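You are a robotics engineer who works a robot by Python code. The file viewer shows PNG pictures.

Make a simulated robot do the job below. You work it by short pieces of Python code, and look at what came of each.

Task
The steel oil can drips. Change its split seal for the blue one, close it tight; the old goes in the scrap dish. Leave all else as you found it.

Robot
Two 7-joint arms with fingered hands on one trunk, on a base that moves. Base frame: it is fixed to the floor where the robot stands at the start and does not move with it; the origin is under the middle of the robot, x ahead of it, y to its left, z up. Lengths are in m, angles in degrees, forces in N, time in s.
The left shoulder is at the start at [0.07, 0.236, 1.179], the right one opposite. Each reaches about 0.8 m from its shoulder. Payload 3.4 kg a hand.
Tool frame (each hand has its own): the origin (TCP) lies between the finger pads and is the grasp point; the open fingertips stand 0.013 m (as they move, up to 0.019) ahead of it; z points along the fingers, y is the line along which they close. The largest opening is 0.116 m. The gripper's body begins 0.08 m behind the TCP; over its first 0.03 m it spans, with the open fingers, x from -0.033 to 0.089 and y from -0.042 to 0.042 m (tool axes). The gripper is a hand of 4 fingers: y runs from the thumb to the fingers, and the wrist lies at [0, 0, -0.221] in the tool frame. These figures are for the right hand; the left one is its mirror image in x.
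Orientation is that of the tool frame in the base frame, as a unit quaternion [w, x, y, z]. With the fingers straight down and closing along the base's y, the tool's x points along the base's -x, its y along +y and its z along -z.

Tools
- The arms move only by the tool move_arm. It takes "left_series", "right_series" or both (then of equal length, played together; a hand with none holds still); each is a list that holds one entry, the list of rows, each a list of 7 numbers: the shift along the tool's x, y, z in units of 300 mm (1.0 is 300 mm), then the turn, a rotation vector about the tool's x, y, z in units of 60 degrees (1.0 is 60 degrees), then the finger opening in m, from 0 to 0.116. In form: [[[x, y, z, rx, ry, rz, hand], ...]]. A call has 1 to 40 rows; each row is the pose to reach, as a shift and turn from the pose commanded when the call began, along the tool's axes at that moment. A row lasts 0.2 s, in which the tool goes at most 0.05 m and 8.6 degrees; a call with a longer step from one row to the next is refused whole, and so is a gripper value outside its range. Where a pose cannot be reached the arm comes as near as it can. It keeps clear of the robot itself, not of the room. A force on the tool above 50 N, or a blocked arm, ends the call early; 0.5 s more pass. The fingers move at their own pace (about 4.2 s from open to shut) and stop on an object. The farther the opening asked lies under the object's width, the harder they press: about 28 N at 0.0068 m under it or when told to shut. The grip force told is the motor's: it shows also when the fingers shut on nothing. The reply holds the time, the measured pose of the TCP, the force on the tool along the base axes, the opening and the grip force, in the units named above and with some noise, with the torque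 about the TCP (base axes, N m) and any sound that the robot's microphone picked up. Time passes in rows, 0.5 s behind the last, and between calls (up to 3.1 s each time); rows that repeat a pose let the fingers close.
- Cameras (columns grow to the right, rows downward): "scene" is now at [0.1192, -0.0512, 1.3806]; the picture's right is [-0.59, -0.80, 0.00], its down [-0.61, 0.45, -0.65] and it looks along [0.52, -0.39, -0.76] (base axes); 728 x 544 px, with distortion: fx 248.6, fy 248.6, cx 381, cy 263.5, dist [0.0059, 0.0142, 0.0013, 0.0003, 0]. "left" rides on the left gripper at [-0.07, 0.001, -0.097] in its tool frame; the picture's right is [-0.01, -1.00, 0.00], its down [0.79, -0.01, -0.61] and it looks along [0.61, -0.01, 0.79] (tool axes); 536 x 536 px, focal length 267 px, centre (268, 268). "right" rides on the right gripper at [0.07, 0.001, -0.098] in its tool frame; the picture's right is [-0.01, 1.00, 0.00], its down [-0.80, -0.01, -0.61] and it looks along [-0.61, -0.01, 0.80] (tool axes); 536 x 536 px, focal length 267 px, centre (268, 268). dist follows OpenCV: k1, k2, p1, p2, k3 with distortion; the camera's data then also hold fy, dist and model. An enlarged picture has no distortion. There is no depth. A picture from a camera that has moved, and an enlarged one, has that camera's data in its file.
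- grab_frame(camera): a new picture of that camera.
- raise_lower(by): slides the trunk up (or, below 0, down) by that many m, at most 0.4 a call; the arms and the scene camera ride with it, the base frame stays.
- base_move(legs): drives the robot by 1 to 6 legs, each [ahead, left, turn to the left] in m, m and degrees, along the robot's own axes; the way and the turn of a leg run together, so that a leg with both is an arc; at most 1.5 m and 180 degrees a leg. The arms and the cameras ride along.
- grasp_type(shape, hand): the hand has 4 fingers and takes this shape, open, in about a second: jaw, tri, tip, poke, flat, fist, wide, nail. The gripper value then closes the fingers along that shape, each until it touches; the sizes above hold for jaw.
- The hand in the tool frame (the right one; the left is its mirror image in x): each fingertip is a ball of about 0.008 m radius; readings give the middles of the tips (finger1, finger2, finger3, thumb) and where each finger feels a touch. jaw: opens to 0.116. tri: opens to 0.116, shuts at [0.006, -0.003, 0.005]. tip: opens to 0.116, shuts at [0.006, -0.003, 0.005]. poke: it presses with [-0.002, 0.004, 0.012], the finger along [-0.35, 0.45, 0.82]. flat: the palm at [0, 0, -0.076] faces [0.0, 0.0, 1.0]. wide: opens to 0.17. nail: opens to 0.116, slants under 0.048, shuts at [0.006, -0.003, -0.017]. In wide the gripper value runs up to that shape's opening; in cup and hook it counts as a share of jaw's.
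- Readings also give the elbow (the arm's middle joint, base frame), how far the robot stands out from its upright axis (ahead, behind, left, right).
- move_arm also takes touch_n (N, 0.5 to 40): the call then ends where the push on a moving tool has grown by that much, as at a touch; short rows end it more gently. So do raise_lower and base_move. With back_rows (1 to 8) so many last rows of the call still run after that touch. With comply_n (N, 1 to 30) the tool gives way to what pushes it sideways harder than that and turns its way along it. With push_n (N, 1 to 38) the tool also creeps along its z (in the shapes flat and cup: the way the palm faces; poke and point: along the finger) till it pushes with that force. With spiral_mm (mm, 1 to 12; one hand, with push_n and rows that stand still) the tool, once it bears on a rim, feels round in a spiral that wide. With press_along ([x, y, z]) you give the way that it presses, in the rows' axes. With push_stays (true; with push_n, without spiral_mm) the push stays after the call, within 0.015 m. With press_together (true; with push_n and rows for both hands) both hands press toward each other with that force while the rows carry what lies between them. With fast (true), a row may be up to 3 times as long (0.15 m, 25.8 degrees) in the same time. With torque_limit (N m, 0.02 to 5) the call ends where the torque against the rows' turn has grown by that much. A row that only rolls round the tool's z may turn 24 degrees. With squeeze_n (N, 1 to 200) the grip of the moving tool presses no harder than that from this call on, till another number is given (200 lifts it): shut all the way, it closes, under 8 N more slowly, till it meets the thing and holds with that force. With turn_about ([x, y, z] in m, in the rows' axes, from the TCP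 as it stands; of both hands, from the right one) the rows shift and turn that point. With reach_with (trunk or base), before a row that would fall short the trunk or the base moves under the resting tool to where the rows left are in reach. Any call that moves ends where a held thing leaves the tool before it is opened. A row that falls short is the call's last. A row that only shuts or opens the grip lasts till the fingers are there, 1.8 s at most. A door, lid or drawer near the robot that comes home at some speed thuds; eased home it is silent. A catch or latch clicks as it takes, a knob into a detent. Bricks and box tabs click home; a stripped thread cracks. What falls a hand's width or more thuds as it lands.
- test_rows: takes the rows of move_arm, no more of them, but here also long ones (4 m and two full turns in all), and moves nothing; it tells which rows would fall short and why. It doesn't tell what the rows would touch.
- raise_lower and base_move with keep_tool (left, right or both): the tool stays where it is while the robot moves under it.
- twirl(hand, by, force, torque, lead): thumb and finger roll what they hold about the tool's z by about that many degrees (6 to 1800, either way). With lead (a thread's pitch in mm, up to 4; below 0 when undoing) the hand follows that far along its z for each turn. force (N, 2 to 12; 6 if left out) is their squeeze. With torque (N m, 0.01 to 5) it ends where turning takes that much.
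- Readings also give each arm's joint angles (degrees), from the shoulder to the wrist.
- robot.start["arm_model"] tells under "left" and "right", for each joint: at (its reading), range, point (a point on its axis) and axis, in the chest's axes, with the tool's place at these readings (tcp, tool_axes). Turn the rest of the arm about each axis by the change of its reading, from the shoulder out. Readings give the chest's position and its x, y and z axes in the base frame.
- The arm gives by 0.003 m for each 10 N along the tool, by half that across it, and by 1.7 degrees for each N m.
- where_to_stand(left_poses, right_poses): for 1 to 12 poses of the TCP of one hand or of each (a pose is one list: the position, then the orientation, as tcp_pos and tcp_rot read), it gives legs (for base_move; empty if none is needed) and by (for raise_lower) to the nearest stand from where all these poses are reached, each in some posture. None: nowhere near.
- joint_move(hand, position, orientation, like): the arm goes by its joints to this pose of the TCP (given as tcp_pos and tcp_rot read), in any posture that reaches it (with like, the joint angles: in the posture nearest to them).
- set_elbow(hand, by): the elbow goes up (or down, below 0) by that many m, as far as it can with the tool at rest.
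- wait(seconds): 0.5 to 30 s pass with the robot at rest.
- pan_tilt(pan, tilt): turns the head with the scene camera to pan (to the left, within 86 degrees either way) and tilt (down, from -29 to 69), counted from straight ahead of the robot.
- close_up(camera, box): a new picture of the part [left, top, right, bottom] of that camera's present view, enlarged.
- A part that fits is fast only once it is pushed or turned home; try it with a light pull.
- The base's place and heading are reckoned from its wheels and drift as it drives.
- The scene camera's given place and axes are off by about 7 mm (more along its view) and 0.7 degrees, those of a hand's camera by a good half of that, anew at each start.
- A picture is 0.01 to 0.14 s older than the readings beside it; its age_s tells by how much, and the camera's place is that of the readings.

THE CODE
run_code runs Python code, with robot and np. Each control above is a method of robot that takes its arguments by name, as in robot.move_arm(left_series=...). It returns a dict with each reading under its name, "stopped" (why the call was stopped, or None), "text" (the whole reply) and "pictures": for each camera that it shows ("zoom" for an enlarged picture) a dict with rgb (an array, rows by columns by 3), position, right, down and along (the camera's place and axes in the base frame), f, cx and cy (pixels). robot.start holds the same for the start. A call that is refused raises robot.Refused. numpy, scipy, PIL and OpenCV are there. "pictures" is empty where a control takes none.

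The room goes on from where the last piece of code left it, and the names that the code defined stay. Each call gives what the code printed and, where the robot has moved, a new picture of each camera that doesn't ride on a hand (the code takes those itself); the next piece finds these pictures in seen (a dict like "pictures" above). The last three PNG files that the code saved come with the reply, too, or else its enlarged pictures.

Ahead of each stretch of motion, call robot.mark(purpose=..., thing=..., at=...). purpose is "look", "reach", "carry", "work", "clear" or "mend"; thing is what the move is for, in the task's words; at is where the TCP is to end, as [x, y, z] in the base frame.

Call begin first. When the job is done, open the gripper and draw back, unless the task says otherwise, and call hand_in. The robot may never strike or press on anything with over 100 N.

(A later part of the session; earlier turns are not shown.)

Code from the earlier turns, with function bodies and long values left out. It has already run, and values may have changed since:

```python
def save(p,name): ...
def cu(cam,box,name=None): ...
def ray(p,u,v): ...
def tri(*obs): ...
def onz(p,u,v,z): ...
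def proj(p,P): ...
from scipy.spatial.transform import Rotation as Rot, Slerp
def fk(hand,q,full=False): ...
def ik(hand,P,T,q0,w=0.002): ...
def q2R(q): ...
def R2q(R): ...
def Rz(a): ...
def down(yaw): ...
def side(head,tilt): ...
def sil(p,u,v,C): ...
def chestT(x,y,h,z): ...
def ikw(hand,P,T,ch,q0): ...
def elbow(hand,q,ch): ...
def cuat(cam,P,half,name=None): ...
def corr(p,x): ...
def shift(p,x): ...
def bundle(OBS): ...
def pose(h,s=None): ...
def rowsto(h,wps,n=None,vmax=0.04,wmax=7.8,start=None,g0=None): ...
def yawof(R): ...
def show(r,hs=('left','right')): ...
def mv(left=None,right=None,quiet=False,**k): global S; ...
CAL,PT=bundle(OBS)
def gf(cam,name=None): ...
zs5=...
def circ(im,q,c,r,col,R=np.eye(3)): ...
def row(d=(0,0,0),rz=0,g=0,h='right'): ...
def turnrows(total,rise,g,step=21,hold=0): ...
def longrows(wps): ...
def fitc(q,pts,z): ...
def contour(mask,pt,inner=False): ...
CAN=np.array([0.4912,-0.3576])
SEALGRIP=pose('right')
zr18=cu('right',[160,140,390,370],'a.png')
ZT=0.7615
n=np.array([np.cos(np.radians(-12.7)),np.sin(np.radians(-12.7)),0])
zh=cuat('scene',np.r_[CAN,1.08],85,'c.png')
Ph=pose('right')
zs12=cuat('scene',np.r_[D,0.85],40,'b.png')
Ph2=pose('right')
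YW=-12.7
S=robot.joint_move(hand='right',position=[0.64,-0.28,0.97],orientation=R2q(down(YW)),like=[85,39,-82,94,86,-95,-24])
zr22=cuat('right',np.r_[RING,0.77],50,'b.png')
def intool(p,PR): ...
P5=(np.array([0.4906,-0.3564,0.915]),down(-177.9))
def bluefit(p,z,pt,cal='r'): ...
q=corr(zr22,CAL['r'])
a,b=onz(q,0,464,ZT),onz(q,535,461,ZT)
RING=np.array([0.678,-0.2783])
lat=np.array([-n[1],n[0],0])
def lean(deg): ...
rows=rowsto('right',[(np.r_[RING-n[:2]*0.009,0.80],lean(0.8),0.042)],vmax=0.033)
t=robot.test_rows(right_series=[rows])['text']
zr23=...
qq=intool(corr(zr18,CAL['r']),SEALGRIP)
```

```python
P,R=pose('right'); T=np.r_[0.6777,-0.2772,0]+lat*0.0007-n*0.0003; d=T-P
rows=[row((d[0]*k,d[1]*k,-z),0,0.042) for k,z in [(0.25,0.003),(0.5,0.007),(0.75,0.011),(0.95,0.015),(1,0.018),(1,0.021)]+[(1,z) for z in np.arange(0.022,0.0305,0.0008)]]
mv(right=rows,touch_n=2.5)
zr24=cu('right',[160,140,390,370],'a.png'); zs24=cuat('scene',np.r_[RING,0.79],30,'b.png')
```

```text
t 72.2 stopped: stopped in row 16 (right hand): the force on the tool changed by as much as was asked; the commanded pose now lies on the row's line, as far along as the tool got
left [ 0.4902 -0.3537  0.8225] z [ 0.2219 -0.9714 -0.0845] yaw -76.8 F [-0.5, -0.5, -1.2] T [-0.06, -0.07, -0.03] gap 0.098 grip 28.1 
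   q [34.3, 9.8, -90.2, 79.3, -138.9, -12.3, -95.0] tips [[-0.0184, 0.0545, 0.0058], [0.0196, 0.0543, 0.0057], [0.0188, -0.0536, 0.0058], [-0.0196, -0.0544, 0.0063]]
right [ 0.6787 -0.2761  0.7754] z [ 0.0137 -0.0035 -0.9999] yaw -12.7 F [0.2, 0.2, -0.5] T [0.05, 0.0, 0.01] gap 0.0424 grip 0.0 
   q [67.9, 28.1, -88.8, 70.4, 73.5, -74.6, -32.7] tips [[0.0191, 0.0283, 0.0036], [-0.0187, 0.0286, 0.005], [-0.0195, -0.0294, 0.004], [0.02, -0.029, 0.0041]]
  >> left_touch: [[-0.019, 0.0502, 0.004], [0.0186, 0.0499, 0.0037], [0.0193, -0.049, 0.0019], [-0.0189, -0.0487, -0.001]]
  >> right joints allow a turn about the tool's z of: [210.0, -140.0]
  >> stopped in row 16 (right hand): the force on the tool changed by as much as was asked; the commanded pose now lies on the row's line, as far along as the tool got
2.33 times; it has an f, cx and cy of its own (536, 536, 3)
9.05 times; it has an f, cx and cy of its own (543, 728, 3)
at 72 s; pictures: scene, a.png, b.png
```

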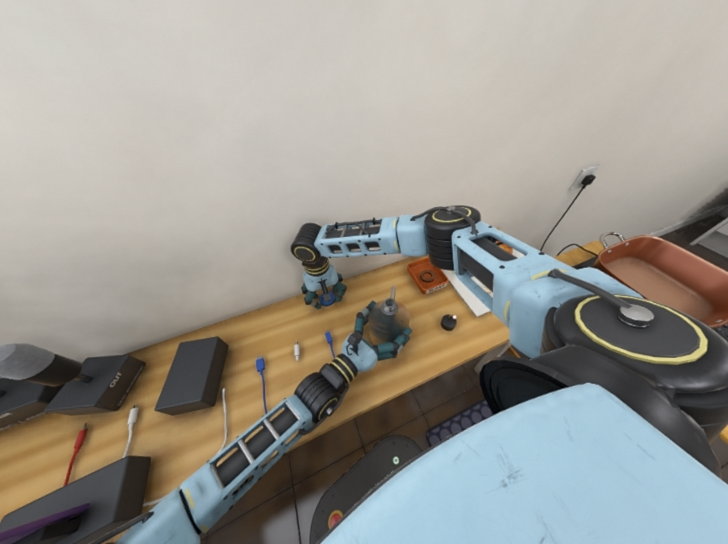

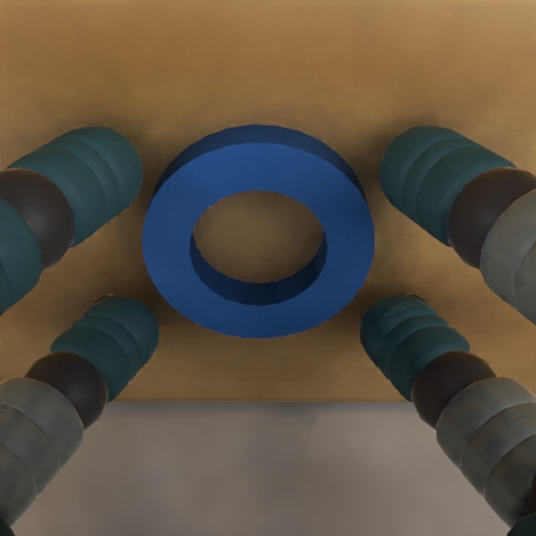

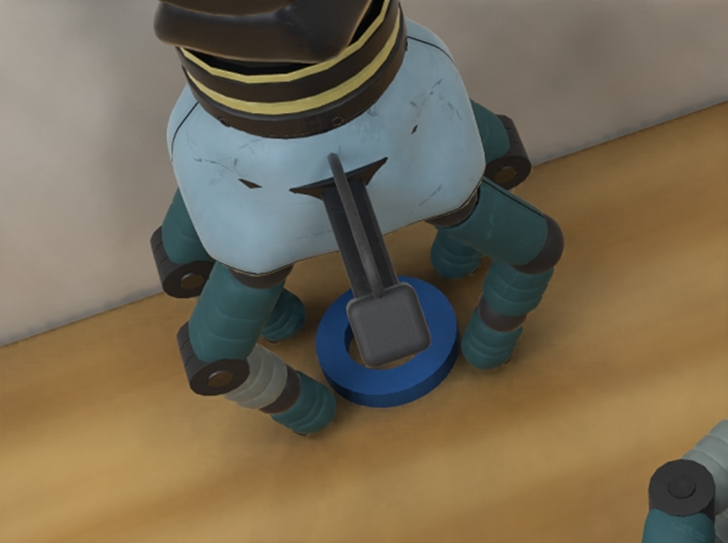

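```python
def bluetool(p,pt,PR=None,zs=(0.002,0.004,0.006,0.008)):
    im=np.array(p['rgb']).astype(int); ref=im[pt[1],pt[0]]
    m=(im[...,2]>0.75*ref[2])&(im[...,2]>im[...,0]+45)&(im[...,2]>im[...,1]+25)
    q=intool(corr(p,CAL['r']),PR or pose('right'))
    for z in zs: print(z,fitc(q,contour(m,pt),z),fitc(q,contour(m,pt,True),z))
bluetool(zr24,(165,240))
mv(right=[[0,-0.0006/0.3,0.0012/0.3,0,0,0,0.012]]*4,squeeze_n=10)
zr25=cu('right',[160,140,390,370],'a.png'); zs25=cuat('scene',np.r_[RING,0.79],30,'b.png')
bluetool(zr25,(165,240))
```

```text
0.002 (array([ 0.004 , -0.0029,  0.0211]), 0.000339663729870391) (array([ 0.0037, -0.0027,  0.0129]), 7.483461937623549e-05)
0.004 (array([ 0.0027, -0.0029,  0.0216]), 0.00034669253454505547) (array([ 0.0024, -0.0028,  0.0131]), 7.637738446933082e-05)
0.006 (array([ 0.0014, -0.0029,  0.022 ]), 0.00035372141811539315) (array([ 0.0011, -0.0028,  0.0134]), 7.792015247325955e-05)
0.008 (array([ 0.0002, -0.0029,  0.0224]), 0.00036075038337845335) (array([-0.0002, -0.0028,  0.0137]), 7.946292329305795e-05)
t 73.3 stopped: None
left [ 0.4902 -0.3536  0.8226] z [ 0.2219 -0.9714 -0.0845] yaw -76.8 F [0.2, -1.2, -0.2] T [-0.06, -0.03, 0.02] gap 0.098 grip 27.8 
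   q [34.3, 9.8, -90.2, 79.3, -138.9, -12.4, -95.0] tips [[-0.0184, 0.0545, 0.0058], [0.0196, 0.0543, 0.0057], [0.0188, -0.0536, 0.0058], [-0.0196, -0.0544, 0.0063]]
right [ 0.6783 -0.2766  0.7726] z [ 0.0135 -0.0055 -0.9999] yaw -12.7 F [0.9, 0.2, 2.0] T [0.01, 0.0, 0.0] gap 0.0276 grip 10.3 
   q [67.8, 28.3, -88.9, 70.8, 73.4, -74.5, -32.4] tips [[0.0198, 0.0195, 0.0039], [-0.0194, 0.0204, 0.0034], [-0.0189, -0.019, 0.004], [0.0193, -0.0189, 0.0022]]
  >> left_mean force: [-0.08, -0.31, -0.41]
  >> left_touch: [[-0.0193, 0.0498, 0.004], [0.0189, 0.0499, 0.0034], [0.0194, -0.048, 0.0028], [-0.019, -0.0491, -0.0009]]
  >> right_mean force: [0.35, 0.76, 2.34]
  >> right_touch: [[0.015, 0.0165, 0.0051], [-0.015, 0.0152, 0.0061], [-0.0139, -0.0157, 0.0058], [0.0149, -0.0147, 0.0044]]
  >> right joints allow a turn about the tool's z of: [210.0, -140.0]
2.33 times; it has an f, cx and cy of its own (536, 536, 3)
9.05 times; it has an f, cx and cy of its own (543, 728, 3)
0.002 (array([ 0.0017, -0.002 ,  0.0213]), 0.002170266119148465) (array([ 0.0007, -0.0016,  0.0134]), 8.931535699003054e-05)
0.004 (array([ 0.0004, -0.002 ,  0.0218]), 0.002213487594763806) (array([-0.0006, -0.0016,  0.0136]), 9.109758694363485e-05)
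0.006 (array([-0.0009, -0.002 ,  0.0222]), 0.002256707877865387) (array([-0.0019, -0.0016,  0.0139]), 9.287982635357848e-05)
0.008 (array([-0.0022, -0.002 ,  0.0226]), 0.0022999266770009847) (array([-0.0032, -0.0016,  0.0142]), 9.466207315974883e-05)
at 73 s; pictures: scene, a.png, b.png
```

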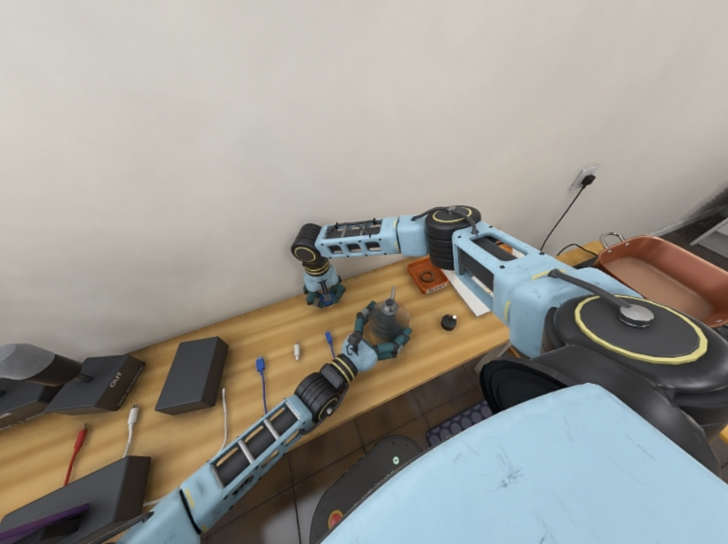

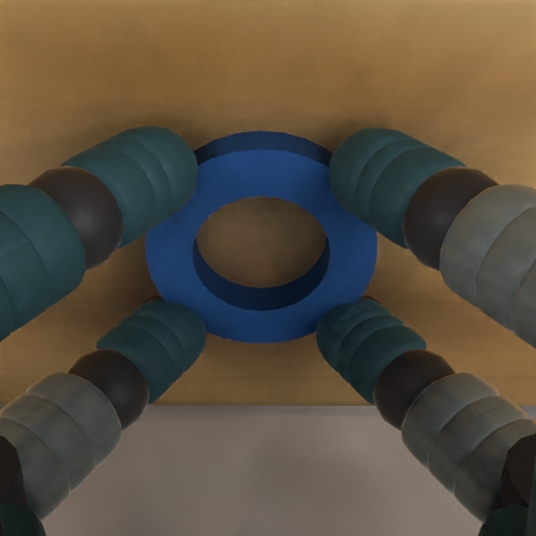

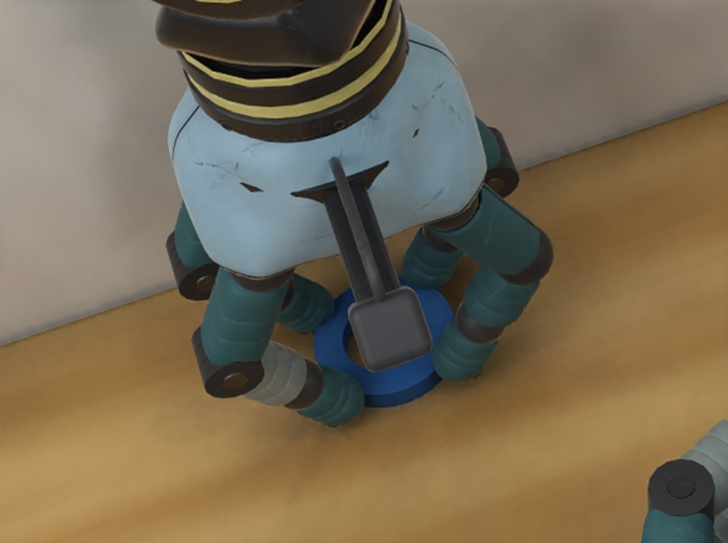

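```python
robot.mark(purpose='carry',thing='blue seal',at=[0.491,-0.357,0.903])
mv(right=[row(-n*a+[0,0,z],0,0.012) for a,z in [(0,0.003),(0.001,0.008),(0.003,0.016),(0.007,0.026),(0.011,0.036)]])
zr26=cu('right',[160,140,390,370],'a.png'); bluetool(zr26,(165,240))
```

```text
t 74.7 stopped: stopped in row 5 (right hand): the held thing left the tool; the commanded pose is now the measured one
left [ 0.4902 -0.3536  0.8225] z [ 0.2219 -0.9714 -0.0845] yaw -76.8 F [-1.2, 0.8, -0.1] T [-0.03, -0.07, 0.02] gap 0.098 grip 28.4 
   q [34.3, 9.8, -90.2, 79.3, -138.9, -12.4, -95.0] tips [[-0.0184, 0.0545, 0.0058], [0.0196, 0.0543, 0.0057], [0.0188, -0.0536, 0.0058], [-0.0196, -0.0544, 0.0063]]
right [ 0.6703 -0.2751  0.806 ] z [ 0.0157 -0.0038 -0.9999] yaw -12.7 F [0.5, 0.1, -0.1] T [0.03, 0.01, -0.02] gap 0.0143 grip 0.5 
   q [70.1, 31.7, -87.5, 78.2, 73.8, -78.4, -29.3] tips [[0.0191, 0.0098, 0.0036], [-0.0187, 0.0094, 0.0021], [-0.0186, -0.01, 0.0031], [0.0176, -0.0132, 0.0034]]
  >> left_touch: [[-0.0185, 0.0499, 0.0041], [0.0191, 0.0495, 0.0045], [0.0184, -0.0494, 0.002], [-0.0187, -0.049, -0.0011]]
  >> right joints allow a turn about the tool's z of: [240.0, -140.0]
  >> stopped in row 5 (right hand): the held thing left the tool; the commanded pose is now the measured one
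2.33 times; it has an f, cx and cy of its own (536, 536, 3)
0.002 (array([-0.0254, -0.0015,  0.0736]), 0.010501973286954236) (array([ 0.0071, -0.0033,  0.0117]), 0.0032430010213296127)
0.004 (array([-0.0273, -0.0015,  0.0751]), 0.010712409999905251) (array([ 0.0058, -0.0033,  0.012 ]), 0.003307888690521587)
0.006 (array([-0.0292, -0.0015,  0.0765]), 0.010922842153013933) (array([ 0.0046, -0.0033,  0.0122]), 0.00337276952011555)
0.008 (array([-0.0311, -0.0015,  0.078 ]), 0.011133282078583216) (array([ 0.0034, -0.0034,  0.0124]), 0.003437654288470463)
at 75 s; pictures: scene, a.png
```

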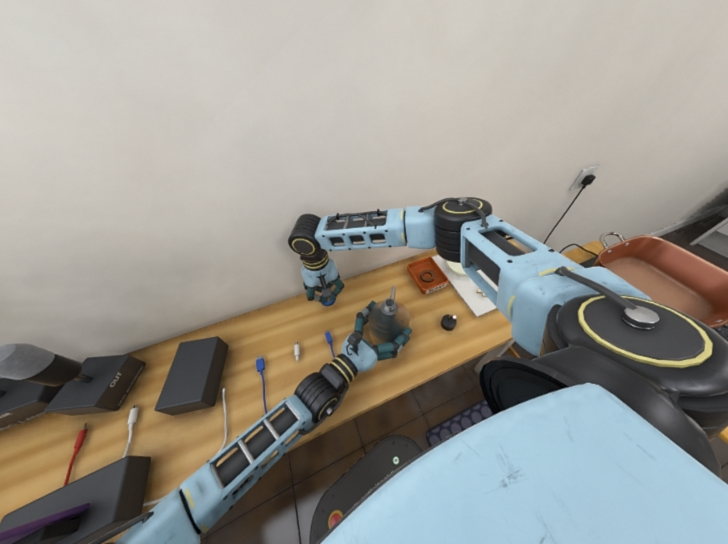

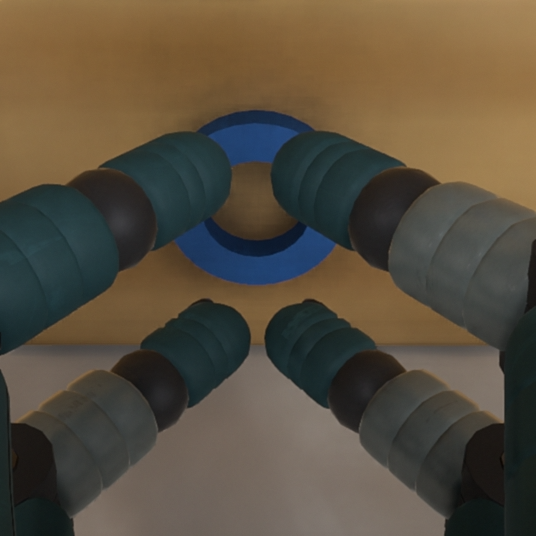

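```python
robot.mark(purpose='mend',thing='blue seal',at=[0.68,-0.278,0.773])
S=robot.grasp_type(shape='nail',hand='right'); show(S,('right',))
pr27=gf('right','a.png'); zr27=cuat('right',np.r_[RING,0.77],80,'b.png'); zs27=cuat('scene',np.r_[RING,0.82],40,'c.png')
```

```text
t 75.6 stopped: None
right [ 0.6705 -0.2747  0.8064] z [ 0.0135 -0.0055 -0.9999] yaw -12.7 F [-0.3, 0.1, 0.6] T [-0.01, 0.03, -0.06] gap 0.1151 grip 0.0 
   q [70.1, 31.5, -87.4, 78.0, 74.0, -78.6, -29.3] tips [[0.0194, 0.0626, 0.0048], [-0.0189, 0.063, 0.0067], [-0.0192, -0.0638, 0.0052], [0.0181, -0.0657, 0.0049]]
  >> left_touch: [[-0.019, 0.0502, 0.0041], [0.0192, 0.0498, 0.0041], [0.0192, -0.0486, 0.0016], [-0.0186, -0.0491, -0.0012]]
3.35 times; it has an f, cx and cy of its own (536, 536, 3)
6.79 times; it has an f, cx and cy of its own (543, 728, 3)
at 76 s; pictures: scene, a.png, b.png, c.png
```

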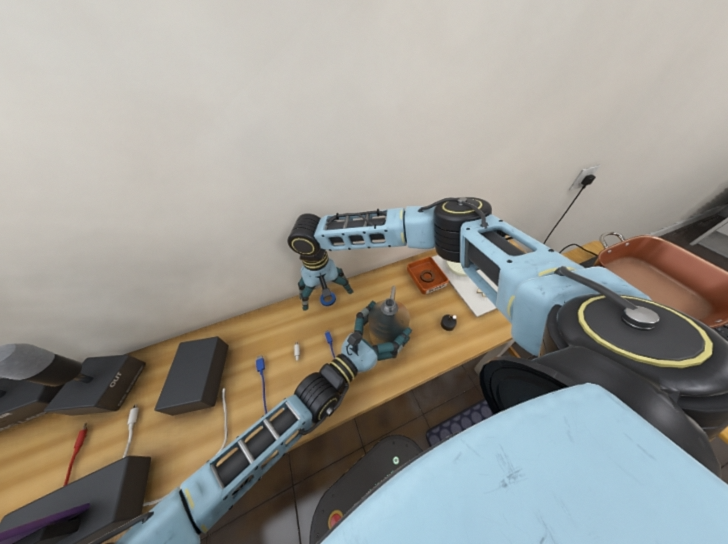

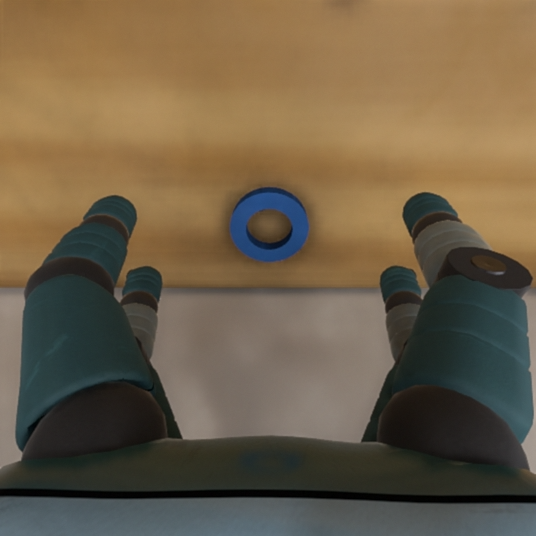

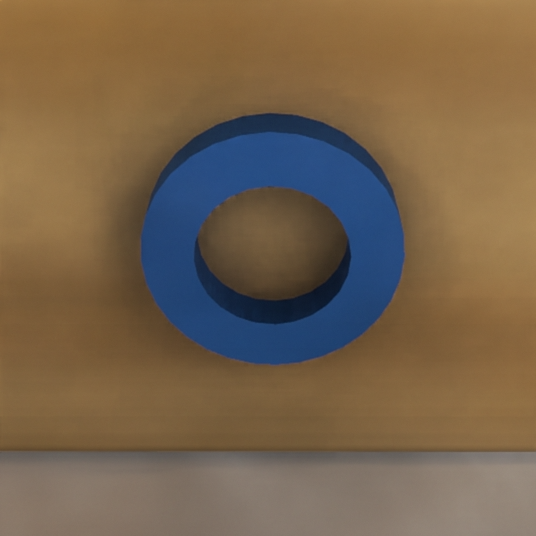

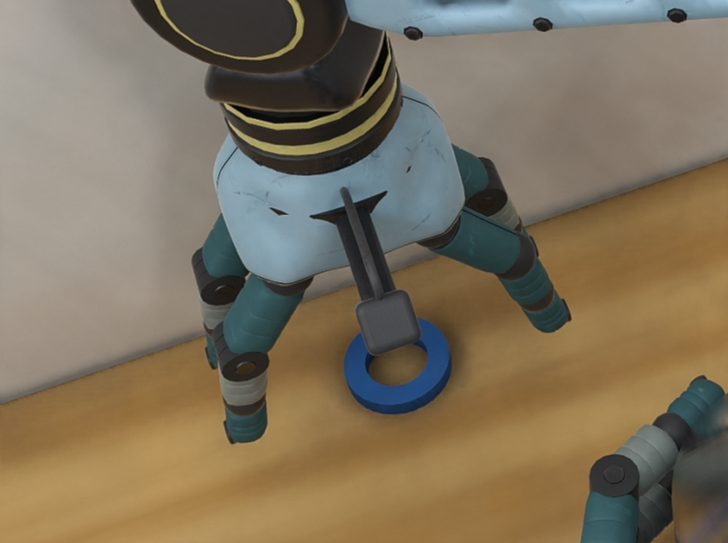

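```python
print(bluefit(zr27,0.7675,(165,250)))
mv(right=[[0,0,0,0,0,0,0.052]]*2)
pr28=gf('right','a.png'); zs28=cuat('scene',np.r_[RING,0.82],40,'c.png')
```

```text
((array([ 0.6785, -0.2804,  0.0225]), 9.310305397795709e-05), (array([ 0.6786, -0.2804,  0.0136]), 7.040075442856146e-05))
t 77.5 stopped: None
left [ 0.4902 -0.3535  0.8226] z [ 0.2219 -0.9714 -0.0845] yaw -76.8 F [-0.5, -0.7, -0.9] T [-0.08, -0.02, -0.02] gap 0.098 grip 28.1 
   q [34.3, 9.8, -90.2, 79.3, -138.9, -12.3, -95.0] tips [[-0.0184, 0.0545, 0.0058], [0.0196, 0.0543, 0.0057], [0.0188, -0.0536, 0.0058], [-0.0196, -0.0544, 0.0063]]
right [ 0.6705 -0.2747  0.8064] z [ 0.0135 -0.0055 -0.9999] yaw -12.7 F [-0.4, -0.1, 0.3] T [0.03, 0.02, -0.03] gap 0.0522 grip 0.0 
   q [70.1, 31.5, -87.4, 78.0, 74.0, -78.6, -29.3] tips [[0.0189, 0.0312, -0.0106], [-0.0188, 0.0316, -0.0102], [-0.0191, -0.0318, -0.0098], [0.0185, -0.0322, -0.0113]]
  >> left_mean force: [-0.5, 0.26, 0.14]
  >> left_touch: [[-0.0188, 0.0497, 0.0038], [0.0188, 0.0501, 0.0045], [0.0198, -0.0487, 0.003], [-0.0187, -0.0488, -0.001]]
  >> right_mean force: [0.0, -0.04, 0.12]
  >> right joints allow a turn about the tool's z of: [240.0, -140.0]
6.79 times; it has an f, cx and cy of its own (543, 728, 3)
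at 78 s; pictures: scene, a.png, c.png
```

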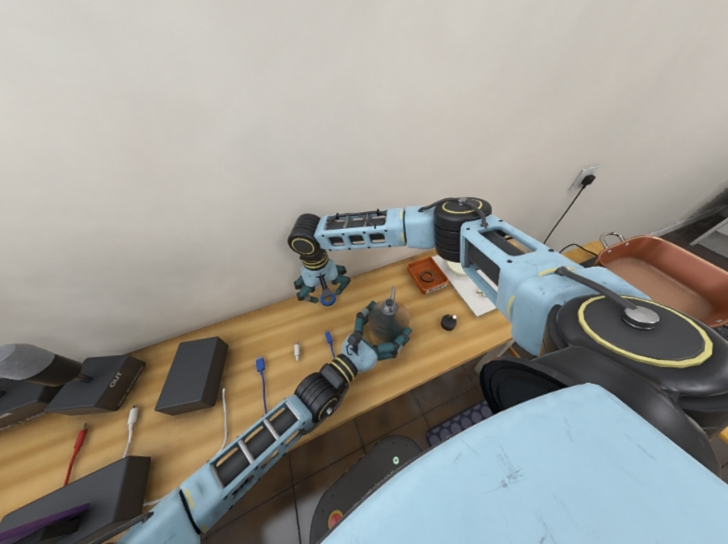

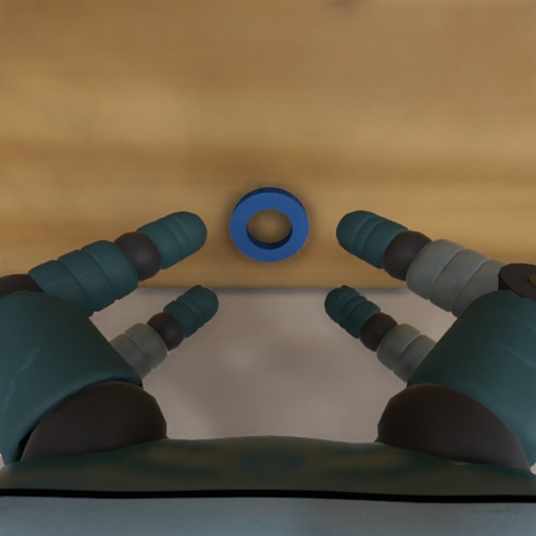

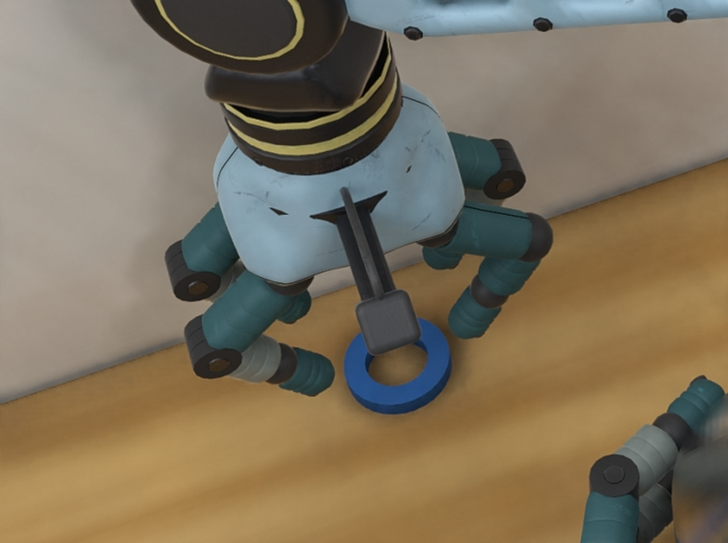

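```python
RING=np.array([0.6785,-0.2804])
P,R=pose('right'); T=np.r_[RING,0.768]+lat*0.0014-n*0.0007; d=T-P
mv(right=[row(d*[k,k,kz],0,0.044) for k,kz in [(0.15,0.1),(0.35,0.23),(0.55,0.36),(0.75,0.49),(0.9,0.62),(1,0.75),(1,0.88),(1,1)]],touch_n=3)
zr29=cu('right',[160,140,390,370],'a.png'); zs29=cuat('scene',np.r_[RING,0.79],30,'b.png'); print(bluefit(zr29,0.7675,(165,260)))
```

```text
t 79.6 stopped: None
left [ 0.4902 -0.3535  0.8226] z [ 0.2219 -0.9714 -0.0845] yaw -76.8 F [-1.0, -0.2, 0.1] T [-0.11, -0.07, 0.0] gap 0.098 grip 28.3 
   q [34.2, 9.8, -90.2, 79.3, -138.9, -12.3, -95.1] tips [[-0.0184, 0.0545, 0.0058], [0.0196, 0.0543, 0.0057], [0.0188, -0.0536, 0.0058], [-0.0196, -0.0544, 0.0063]]
right [ 0.6774 -0.2802  0.7679] z [ 0.0135 -0.0055 -0.9999] yaw -12.7 F [0.2, -0.7, 0.5] T [0.01, 0.0, 0.01] gap 0.0429 grip 0.0 
   q [66.7, 28.5, -88.0, 70.5, 72.5, -74.4, -33.0] tips [[0.0189, 0.0264, -0.0152], [-0.0194, 0.0272, -0.0147], [-0.0188, -0.0269, -0.0156], [0.0187, -0.0274, -0.0145]]
  >> left_touch: [[-0.0197, 0.0497, 0.003], [0.0194, 0.0505, 0.0041], [0.0189, -0.049, 0.0017], [-0.0186, -0.0497, -0.0007]]
  >> right joints allow a turn about the tool's z of: [210.0, -140.0]
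2.33 times; it has an f, cx and cy of its own (536, 536, 3)
9.05 times; it has an f, cx and cy of its own (543, 728, 3)
((array([ 0.6764, -0.2805,  0.0225]), 0.0007428156427190469), (array([ 0.677 , -0.2805,  0.0138]), 8.770188215442964e-05))
at 80 s; pictures: scene, a.png, b.png
```

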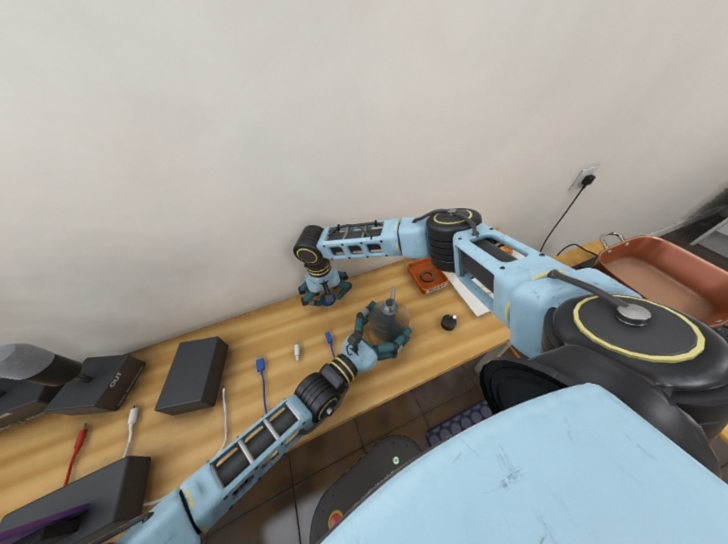

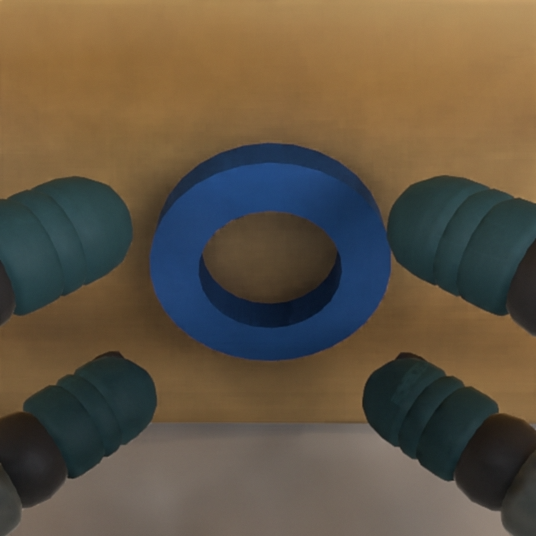

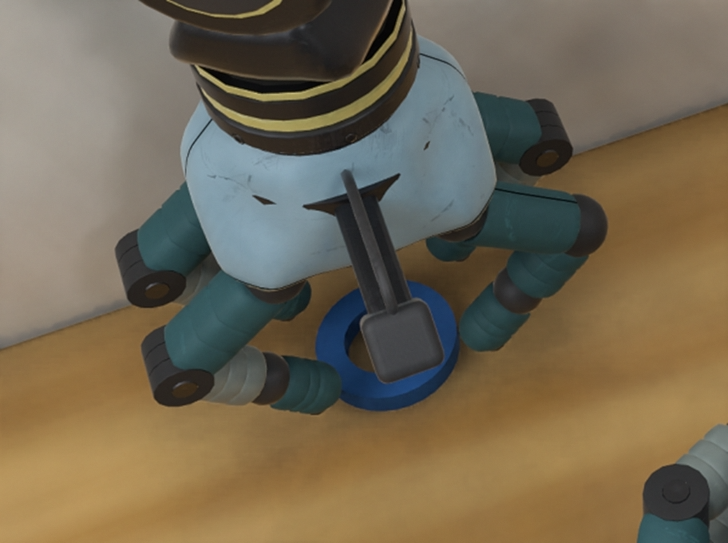

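```python
mv(right=[row(lat*0.0011*min(1,z/0.006)+[0,0,-z],0,0.044) for z in [0.003,0.006,0.009,0.011]+list(np.arange(0.012,0.0205,0.0008))],touch_n=3)
print(S['stopped'])
if S['stopped']:
    mv(right=[[0,0,0,0,0,0,0.044]]*3+[[0,0,0,0,0,0,0.0]]*4,push_n=3,squeeze_n=5)
zr30=cu('right',[160,160,390,390],'a.png'); zs30=cuat('scene',np.r_[RING,0.79],30,'b.png')
bluetool(zr30,(165,260),zs=(-0.018,-0.016,-0.014))
```

```text
t 82.2 stopped: stopped in row 10 (right hand): the force on the tool changed by as much as was asked; the commanded pose now lies on the row's line, as far along as the tool got
left [ 0.4901 -0.3535  0.8225] z [ 0.2219 -0.9714 -0.0845] yaw -76.8 F [0.2, 0.2, -0.4] T [-0.08, -0.06, -0.02] gap 0.098 grip 28.0 
   q [34.3, 9.8, -90.2, 79.3, -138.9, -12.3, -95.0] tips [[-0.0184, 0.0545, 0.0058], [0.0196, 0.0543, 0.0057], [0.0188, -0.0536, 0.0058], [-0.0196, -0.0544, 0.0063]]
right [ 0.6767 -0.278   0.7544] z [ 0.0137 -0.0035 -0.9999] yaw -12.7 F [-0.6, -0.9, 1.0] T [0.02, 0.01, -0.02] gap 0.0432 grip 0.2 
   q [65.4, 27.3, -88.2, 68.3, 71.9, -73.0, -33.6] tips [[0.0189, 0.0264, -0.0152], [-0.0194, 0.0272, -0.0147], [-0.0188, -0.0269, -0.0156], [0.0187, -0.0274, -0.0145]]
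  >> left_touch: [[-0.0187, 0.0501, 0.0041], [0.0193, 0.0499, 0.0041], [0.0195, -0.0492, 0.0025], [-0.0188, -0.0486, -0.0012]]
  >> right_touch: [[0.0227, 0.0274, -0.0049], -, -, -]
  >> right joints allow a turn about the tool's z of: [210.0, -140.0]
  >> stopped in row 10 (right hand): the force on the tool changed by as much as was asked; the commanded pose now lies on the row's line, as far along as the tool got
stopped in row 10 (right hand): the force on the tool changed by as much as was asked; the commanded pose now lies on the row's line, as far along as the tool got
t 85.1 stopped: None
left [ 0.49   -0.3535  0.8226] z [ 0.2219 -0.9714 -0.0845] yaw -76.8 F [-0.8, -0.4, 0.5] T [-0.07, -0.07, -0.01] gap 0.0979 grip 28.1 
   q [34.3, 9.8, -90.3, 79.2, -138.9, -12.4, -95.0] tips [[-0.0184, 0.0545, 0.0058], [0.0196, 0.0543, 0.0057], [0.0188, -0.0536, 0.0058], [-0.0195, -0.0521, 0.006]]
right [ 0.678  -0.2788  0.7528] z [ 0.0135 -0.0055 -0.9999] yaw -12.7 F [-1.1, 0.4, 3.2] T [-0.01, 0.0, -0.01] gap 0.0246 grip 4.8 
   q [65.2, 26.9, -88.1, 67.7, 71.8, -72.8, -33.9] tips [[0.0192, 0.0197, -0.0171], [-0.0184, 0.02, -0.0173], [-0.0186, -0.0196, -0.0181], [0.0188, -0.0199, -0.0184]]
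  >> left_mean force: [-0.54, 0.41, 0.04]
  >> left_touch: [[-0.018, 0.0505, 0.0046], [0.0191, 0.0495, 0.0039], [0.0193, -0.049, 0.0014], [-0.0188, -0.0491, -0.0012]]
  >> right_mean force: [-0.27, 0.12, 1.99]
  >> right_touch: [[0.0151, 0.0158, -0.0153], [-0.0148, 0.0165, -0.0151], [-0.0148, -0.0162, -0.0143], [0.0151, -0.0158, -0.0155]]
  >> right joints allow a turn about the tool's z of: [210.0, -140.0]
2.33 times; it has an f, cx and cy of its own (536, 536, 3)
9.05 times; it has an f, cx and cy of its own (543, 728, 3)
-0.018 (array([ 0.004 , -0.0023,  0.0204]), 0.002445012536695726) (array([ 0.0023, -0.0016,  0.0132]), 9.091182162022534e-05)
-0.016 (array([ 0.0024, -0.0023,  0.0209]), 0.002506735961686485) (array([ 0.0006, -0.0016,  0.0135]), 9.320722442134391e-05)
-0.014 (array([ 0.0008, -0.0023,  0.0214]), 0.002568459473805434) (array([-0.001 , -0.0016,  0.0139]), 9.550270907254065e-05)
at 85 s; pictures: scene, a.png, b.png
```

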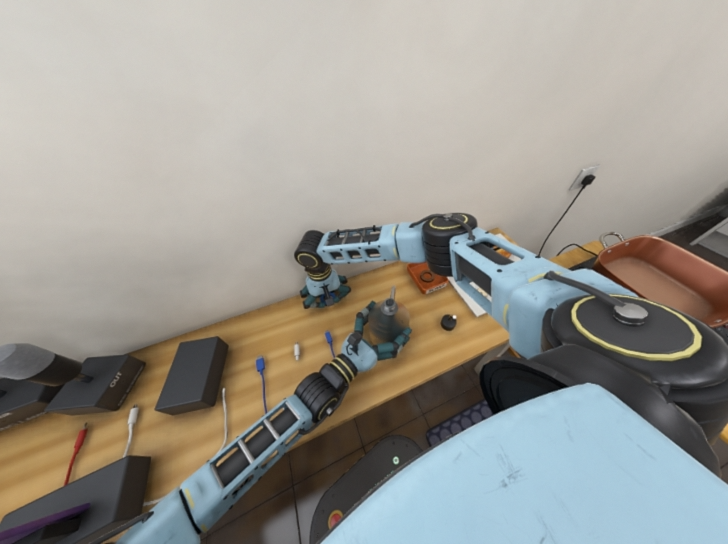

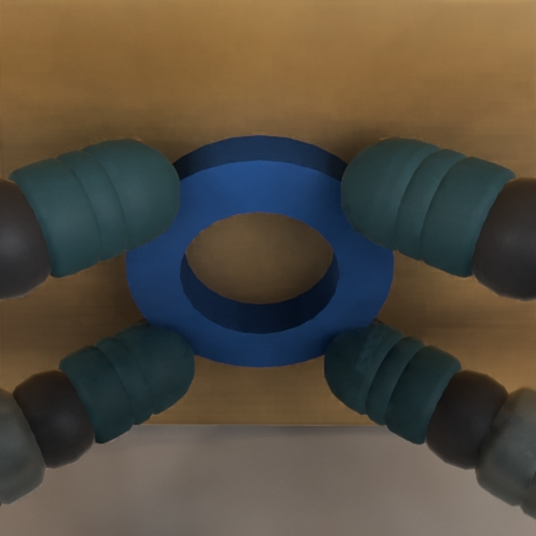

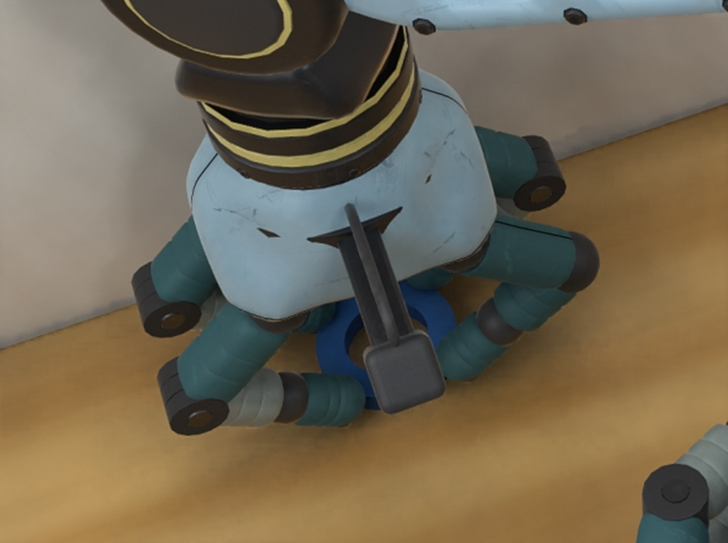

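```python
mv(right=[row(-n*a+[0,0,z],0,0.0) for a,z in [(0,0.001),(0.0005,0.003),(0.002,0.005),(0.004,0.007)]],squeeze_n=3)
zr31=cu('right',[160,160,390,390],'a.png'); zs31=cuat('scene',np.r_[RING,0.79],30,'b.png')
bluetool(zr31,(155,260),zs=(-0.018,-0.016,-0.014))
```

```text
t 86.5 stopped: None
left [ 0.4901 -0.3535  0.8226] z [ 0.2219 -0.9714 -0.0845] yaw -76.8 F [-1.0, 1.0, 0.3] T [-0.06, -0.01, 0.01] gap 0.0979 grip 27.8 
   q [34.3, 9.8, -90.2, 79.3, -138.9, -12.3, -95.0] tips [[-0.0184, 0.0545, 0.0058], [0.0196, 0.0543, 0.0057], [0.0188, -0.0536, 0.0058], [-0.0195, -0.0521, 0.006]]
right [ 0.6728 -0.2772  0.7599] z [ 0.0135 -0.0055 -0.9999] yaw -12.7 F [0.9, -0.2, -0.5] T [0.0, 0.0, 0.03] gap 0.023 grip 3.2 
   q [65.5, 28.2, -88.0, 70.5, 71.5, -73.6, -32.4] tips [[0.0194, 0.0189, -0.0177], [-0.019, 0.0194, -0.018], [-0.0184, -0.0191, -0.0171], [0.0184, -0.0189, -0.0177]]
  >> left_touch: [[-0.0179, 0.0503, 0.0045], [0.0194, 0.0502, 0.0037], [0.0188, -0.049, 0.0019], [-0.0194, -0.0487, -0.0011]]
  >> right_touch: [[0.0139, 0.0154, -0.0112], [-0.0146, 0.0172, -0.0093], [-0.0135, -0.0171, -0.0085], [0.0137, -0.0169, -0.0099]]
  >> right joints allow a turn about the tool's z of: [210.0, -140.0]
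2.33 times; it has an f, cx and cy of its own (536, 536, 3)
9.05 times; it has an f, cx and cy of its own (543, 728, 3)
-0.018 (array([ 0.0063, -0.0029,  0.0195]), 0.002517354828866275) (array([ 0.0052, -0.0025,  0.0124]), 0.00011046706711085608)
-0.016 (array([ 0.0047, -0.0029,  0.02  ]), 0.0025820449708692044) (array([ 0.0036, -0.0025,  0.0128]), 0.00011330697317148508)
-0.014 (array([ 0.0031, -0.0029,  0.0205]), 0.002646736111496958) (array([ 0.002 , -0.0025,  0.0131]), 0.00011614698526281568)
at 86 s; pictures: scene, a.png, b.png
```

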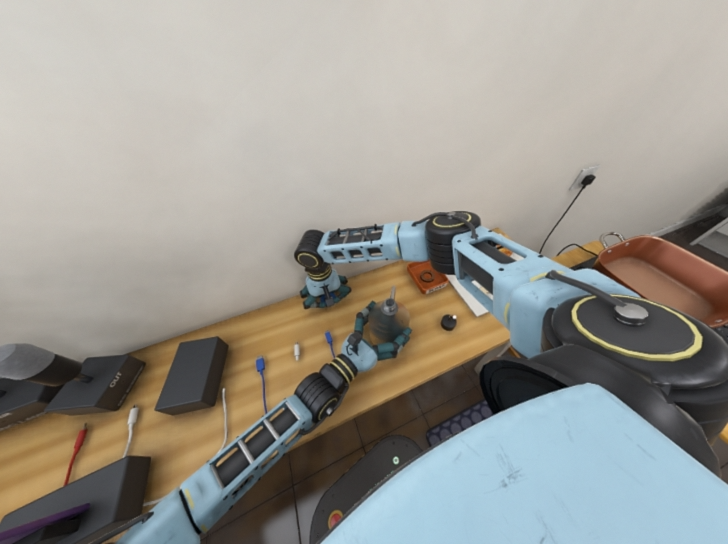

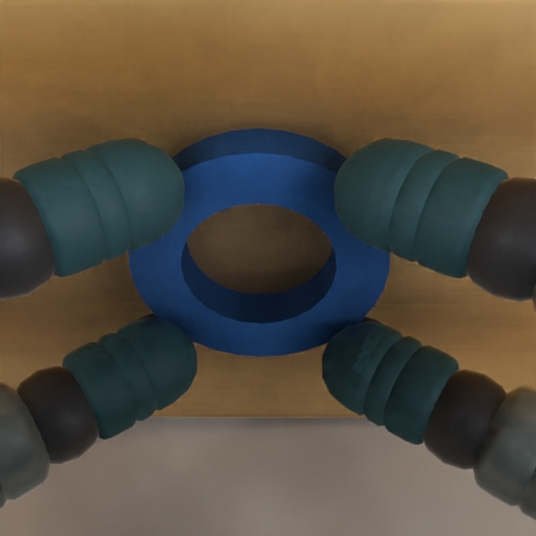

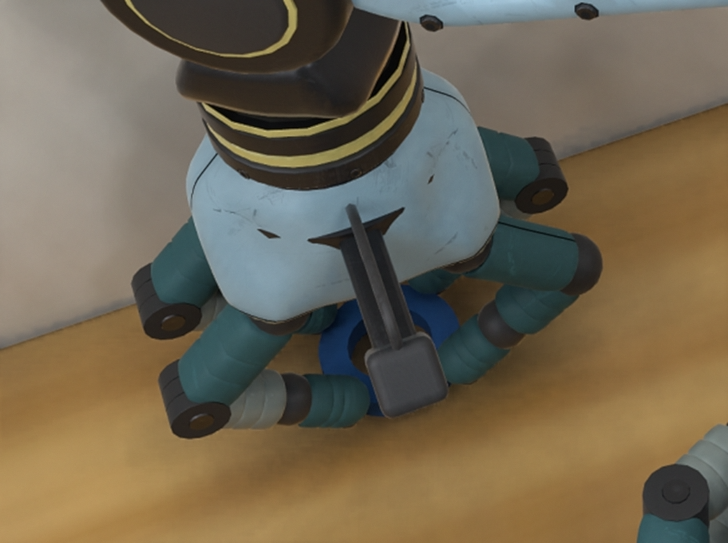

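```python
robot.mark(purpose='carry',thing='blue seal',at=[0.491,-0.357,0.887])
mv(right=[row(-n*a+[0,0,z],0,0.0) for a,z in [(0.002,0.002),(0.005,0.004),(0.009,0.006),(0.013,0.008),(0.017,0.010),(0.02,0.012)]])
zr32=cu('right',[160,160,390,390],'a.png'); zs32=cuat('scene',np.r_[RING,0.79],30,'b.png')
bluetool(zr32,(155,260),zs=(-0.014,-0.012,-0.010))
```

```text
t 88.1 stopped: None
left [ 0.4901 -0.3535  0.8226] z [ 0.2219 -0.9714 -0.0845] yaw -76.8 F [-0.7, 0.9, -0.3] T [0.02, -0.06, 0.01] gap 0.0979 grip 28.1 
   q [34.3, 9.8, -90.2, 79.3, -138.9, -12.4, -95.0] tips [[-0.0184, 0.0545, 0.0058], [0.0196, 0.0543, 0.0057], [0.0188, -0.0536, 0.0058], [-0.0195, -0.0521, 0.006]]
right [ 0.6536 -0.2745  0.7716] z [ 0.0155 -0.0057 -0.9999] yaw -12.7 F [0.2, 0.0, -0.2] T [0.01, -0.02, 0.02] gap 0.0233 grip 3.0 
   q [65.8, 31.7, -87.9, 78.6, 70.5, -75.4, -28.0] tips [[0.0194, 0.0189, -0.0177], [-0.019, 0.0194, -0.018], [-0.0187, -0.0201, -0.0172], [0.0184, -0.0189, -0.0177]]
  >> left_touch: [[-0.0191, 0.0501, 0.0039], [0.0197, 0.0501, 0.004], [0.0184, -0.0491, 0.0018], [-0.0193, -0.0486, -0.0009]]
  >> right_touch: [[0.0149, 0.0162, -0.011], [-0.0144, 0.0172, -0.0096], [-0.0134, -0.0164, -0.0105], [0.0133, -0.0169, -0.0101]]
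  >> right joints allow a turn about the tool's z of: [240.0, -140.0]
2.33 times; it has an f, cx and cy of its own (536, 536, 3)
9.05 times; it has an f, cx and cy of its own (543, 728, 3)
-0.014 (array([ 0.0017, -0.0013,  0.0212]), 0.0026723237210592565) (array([ 0.0008, -0.001 ,  0.0133]), 0.00010619098726805417)
-0.012 (array([ 0.0001, -0.0013,  0.0217]), 0.0027369894767559724) (array([-0.0008, -0.001 ,  0.0136]), 0.0001087652731875953)
-0.01 (array([-0.0015, -0.0014,  0.0222]), 0.002801655901897442) (array([-0.0024, -0.0011,  0.0139]), 0.00011133993501483213)
at 88 s; pictures: scene, a.png, b.png
```

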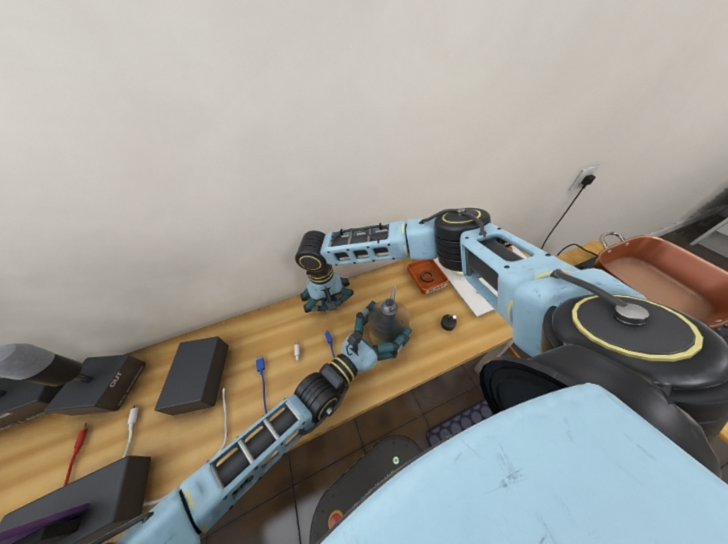

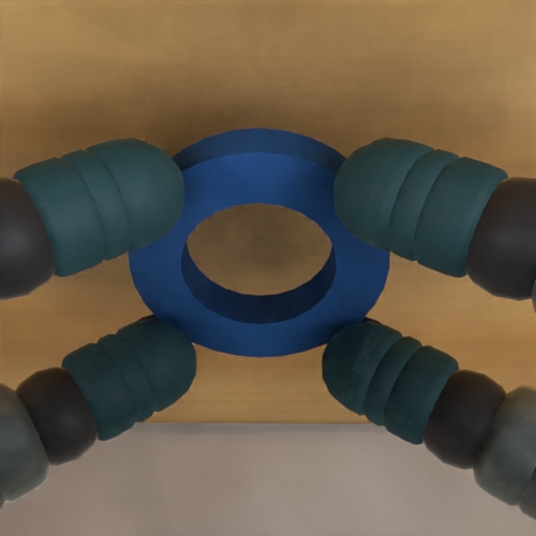

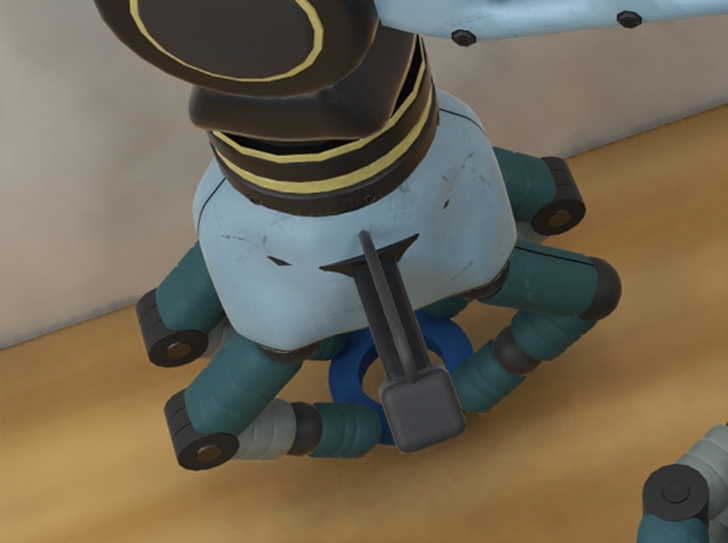

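```python
wp=[([0.645,-0.28,0.87],down(-12),0.0),([0.585,-0.315,0.935],down(15),0.0),([0.491,-0.357,0.922],down(60),0.0)]
rows=rowsto('right',wp,g0=0.0,vmax=0.024)
t=robot.test_rows(right_series=[rows])['text']; print(t,len(rows))
if t.startswith('every'):
    mv(right=rows); print(S['right_elbow'])
    zr33=cu('right',[160,160,390,390],'a.png'); zs33=cuat('scene',np.r_[CAN,0.92],35,'b.png'); gf('right','c.png')
    bluetool(zr33,(155,260),zs=(-0.014,-0.012,-0.010))
```

```text
every row is in reach
right fingertips at the last pose, as now bent (base frame): [[0.465, -0.363, 0.939], [0.484, -0.33, 0.939], [0.518, -0.35, 0.938], [0.498, -0.382, 0.939]] 16
t 91.6 stopped: None
left [ 0.4901 -0.3536  0.8226] z [ 0.22   -0.9717 -0.0865] yaw -77.0 F [-0.2, 1.3, -1.1] T [-0.03, -0.02, -0.05] gap 0.0979 grip 27.5 
   q [34.4, 9.8, -90.4, 79.2, -138.8, -12.5, -94.9] tips [[-0.0184, 0.0545, 0.0058], [0.0196, 0.0543, 0.0057], [0.0188, -0.0536, 0.0058], [-0.0195, -0.0521, 0.006]]
right [ 0.4918 -0.3562  0.9209] z [ 0.002  -0.0035 -1.    ] yaw 59.8 F [0.1, -0.1, 0.3] T [-0.02, 0.0, -0.01] gap 0.0228 grip 3.4 
   q [73.5, 72.0, -80.1, 133.6, 82.0, -89.3, -88.6] tips [[0.0194, 0.0189, -0.0177], [-0.0189, 0.0189, -0.0173], [-0.0184, -0.0191, -0.0179], [0.0184, -0.0189, -0.0177]]
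  >> left_touch: [[-0.0181, 0.0491, 0.0045], [0.0189, 0.0499, 0.0035], [0.0186, -0.0488, 0.0019], [-0.0189, -0.0491, -0.0017]]
  >> right_touch: [[0.0141, 0.0163, -0.0086], [-0.0141, 0.0169, -0.0088], [-0.0134, -0.0168, -0.0098], [0.0145, -0.0161, -0.0104]]
  >> right joints allow a turn about the tool's z of: [260.0, -80.0]
[0.3179, -0.6057, 1.1526]
2.33 times; it has an f, cx and cy of its own (536, 536, 3)
7.76 times; it has an f, cx and cy of its own (543, 728, 3)
-0.014 (array([ 0.0027, -0.001 ,  0.0214]), 0.002802461698577622) (array([ 0.0014, -0.0005,  0.0133]), 9.57116790005175e-05)
-0.012 (array([ 0.0011, -0.0011,  0.0219]), 0.002870148570437709) (array([-0.0002, -0.0005,  0.0136]), 9.80209373457186e-05)
-0.01 (array([-0.0005, -0.0011,  0.0224]), 0.0029378382451955036) (array([-0.0018, -0.0005,  0.0139]), 0.00010033021796205854)
at 92 s; pictures: scene, a.png, b.png, c.png
```

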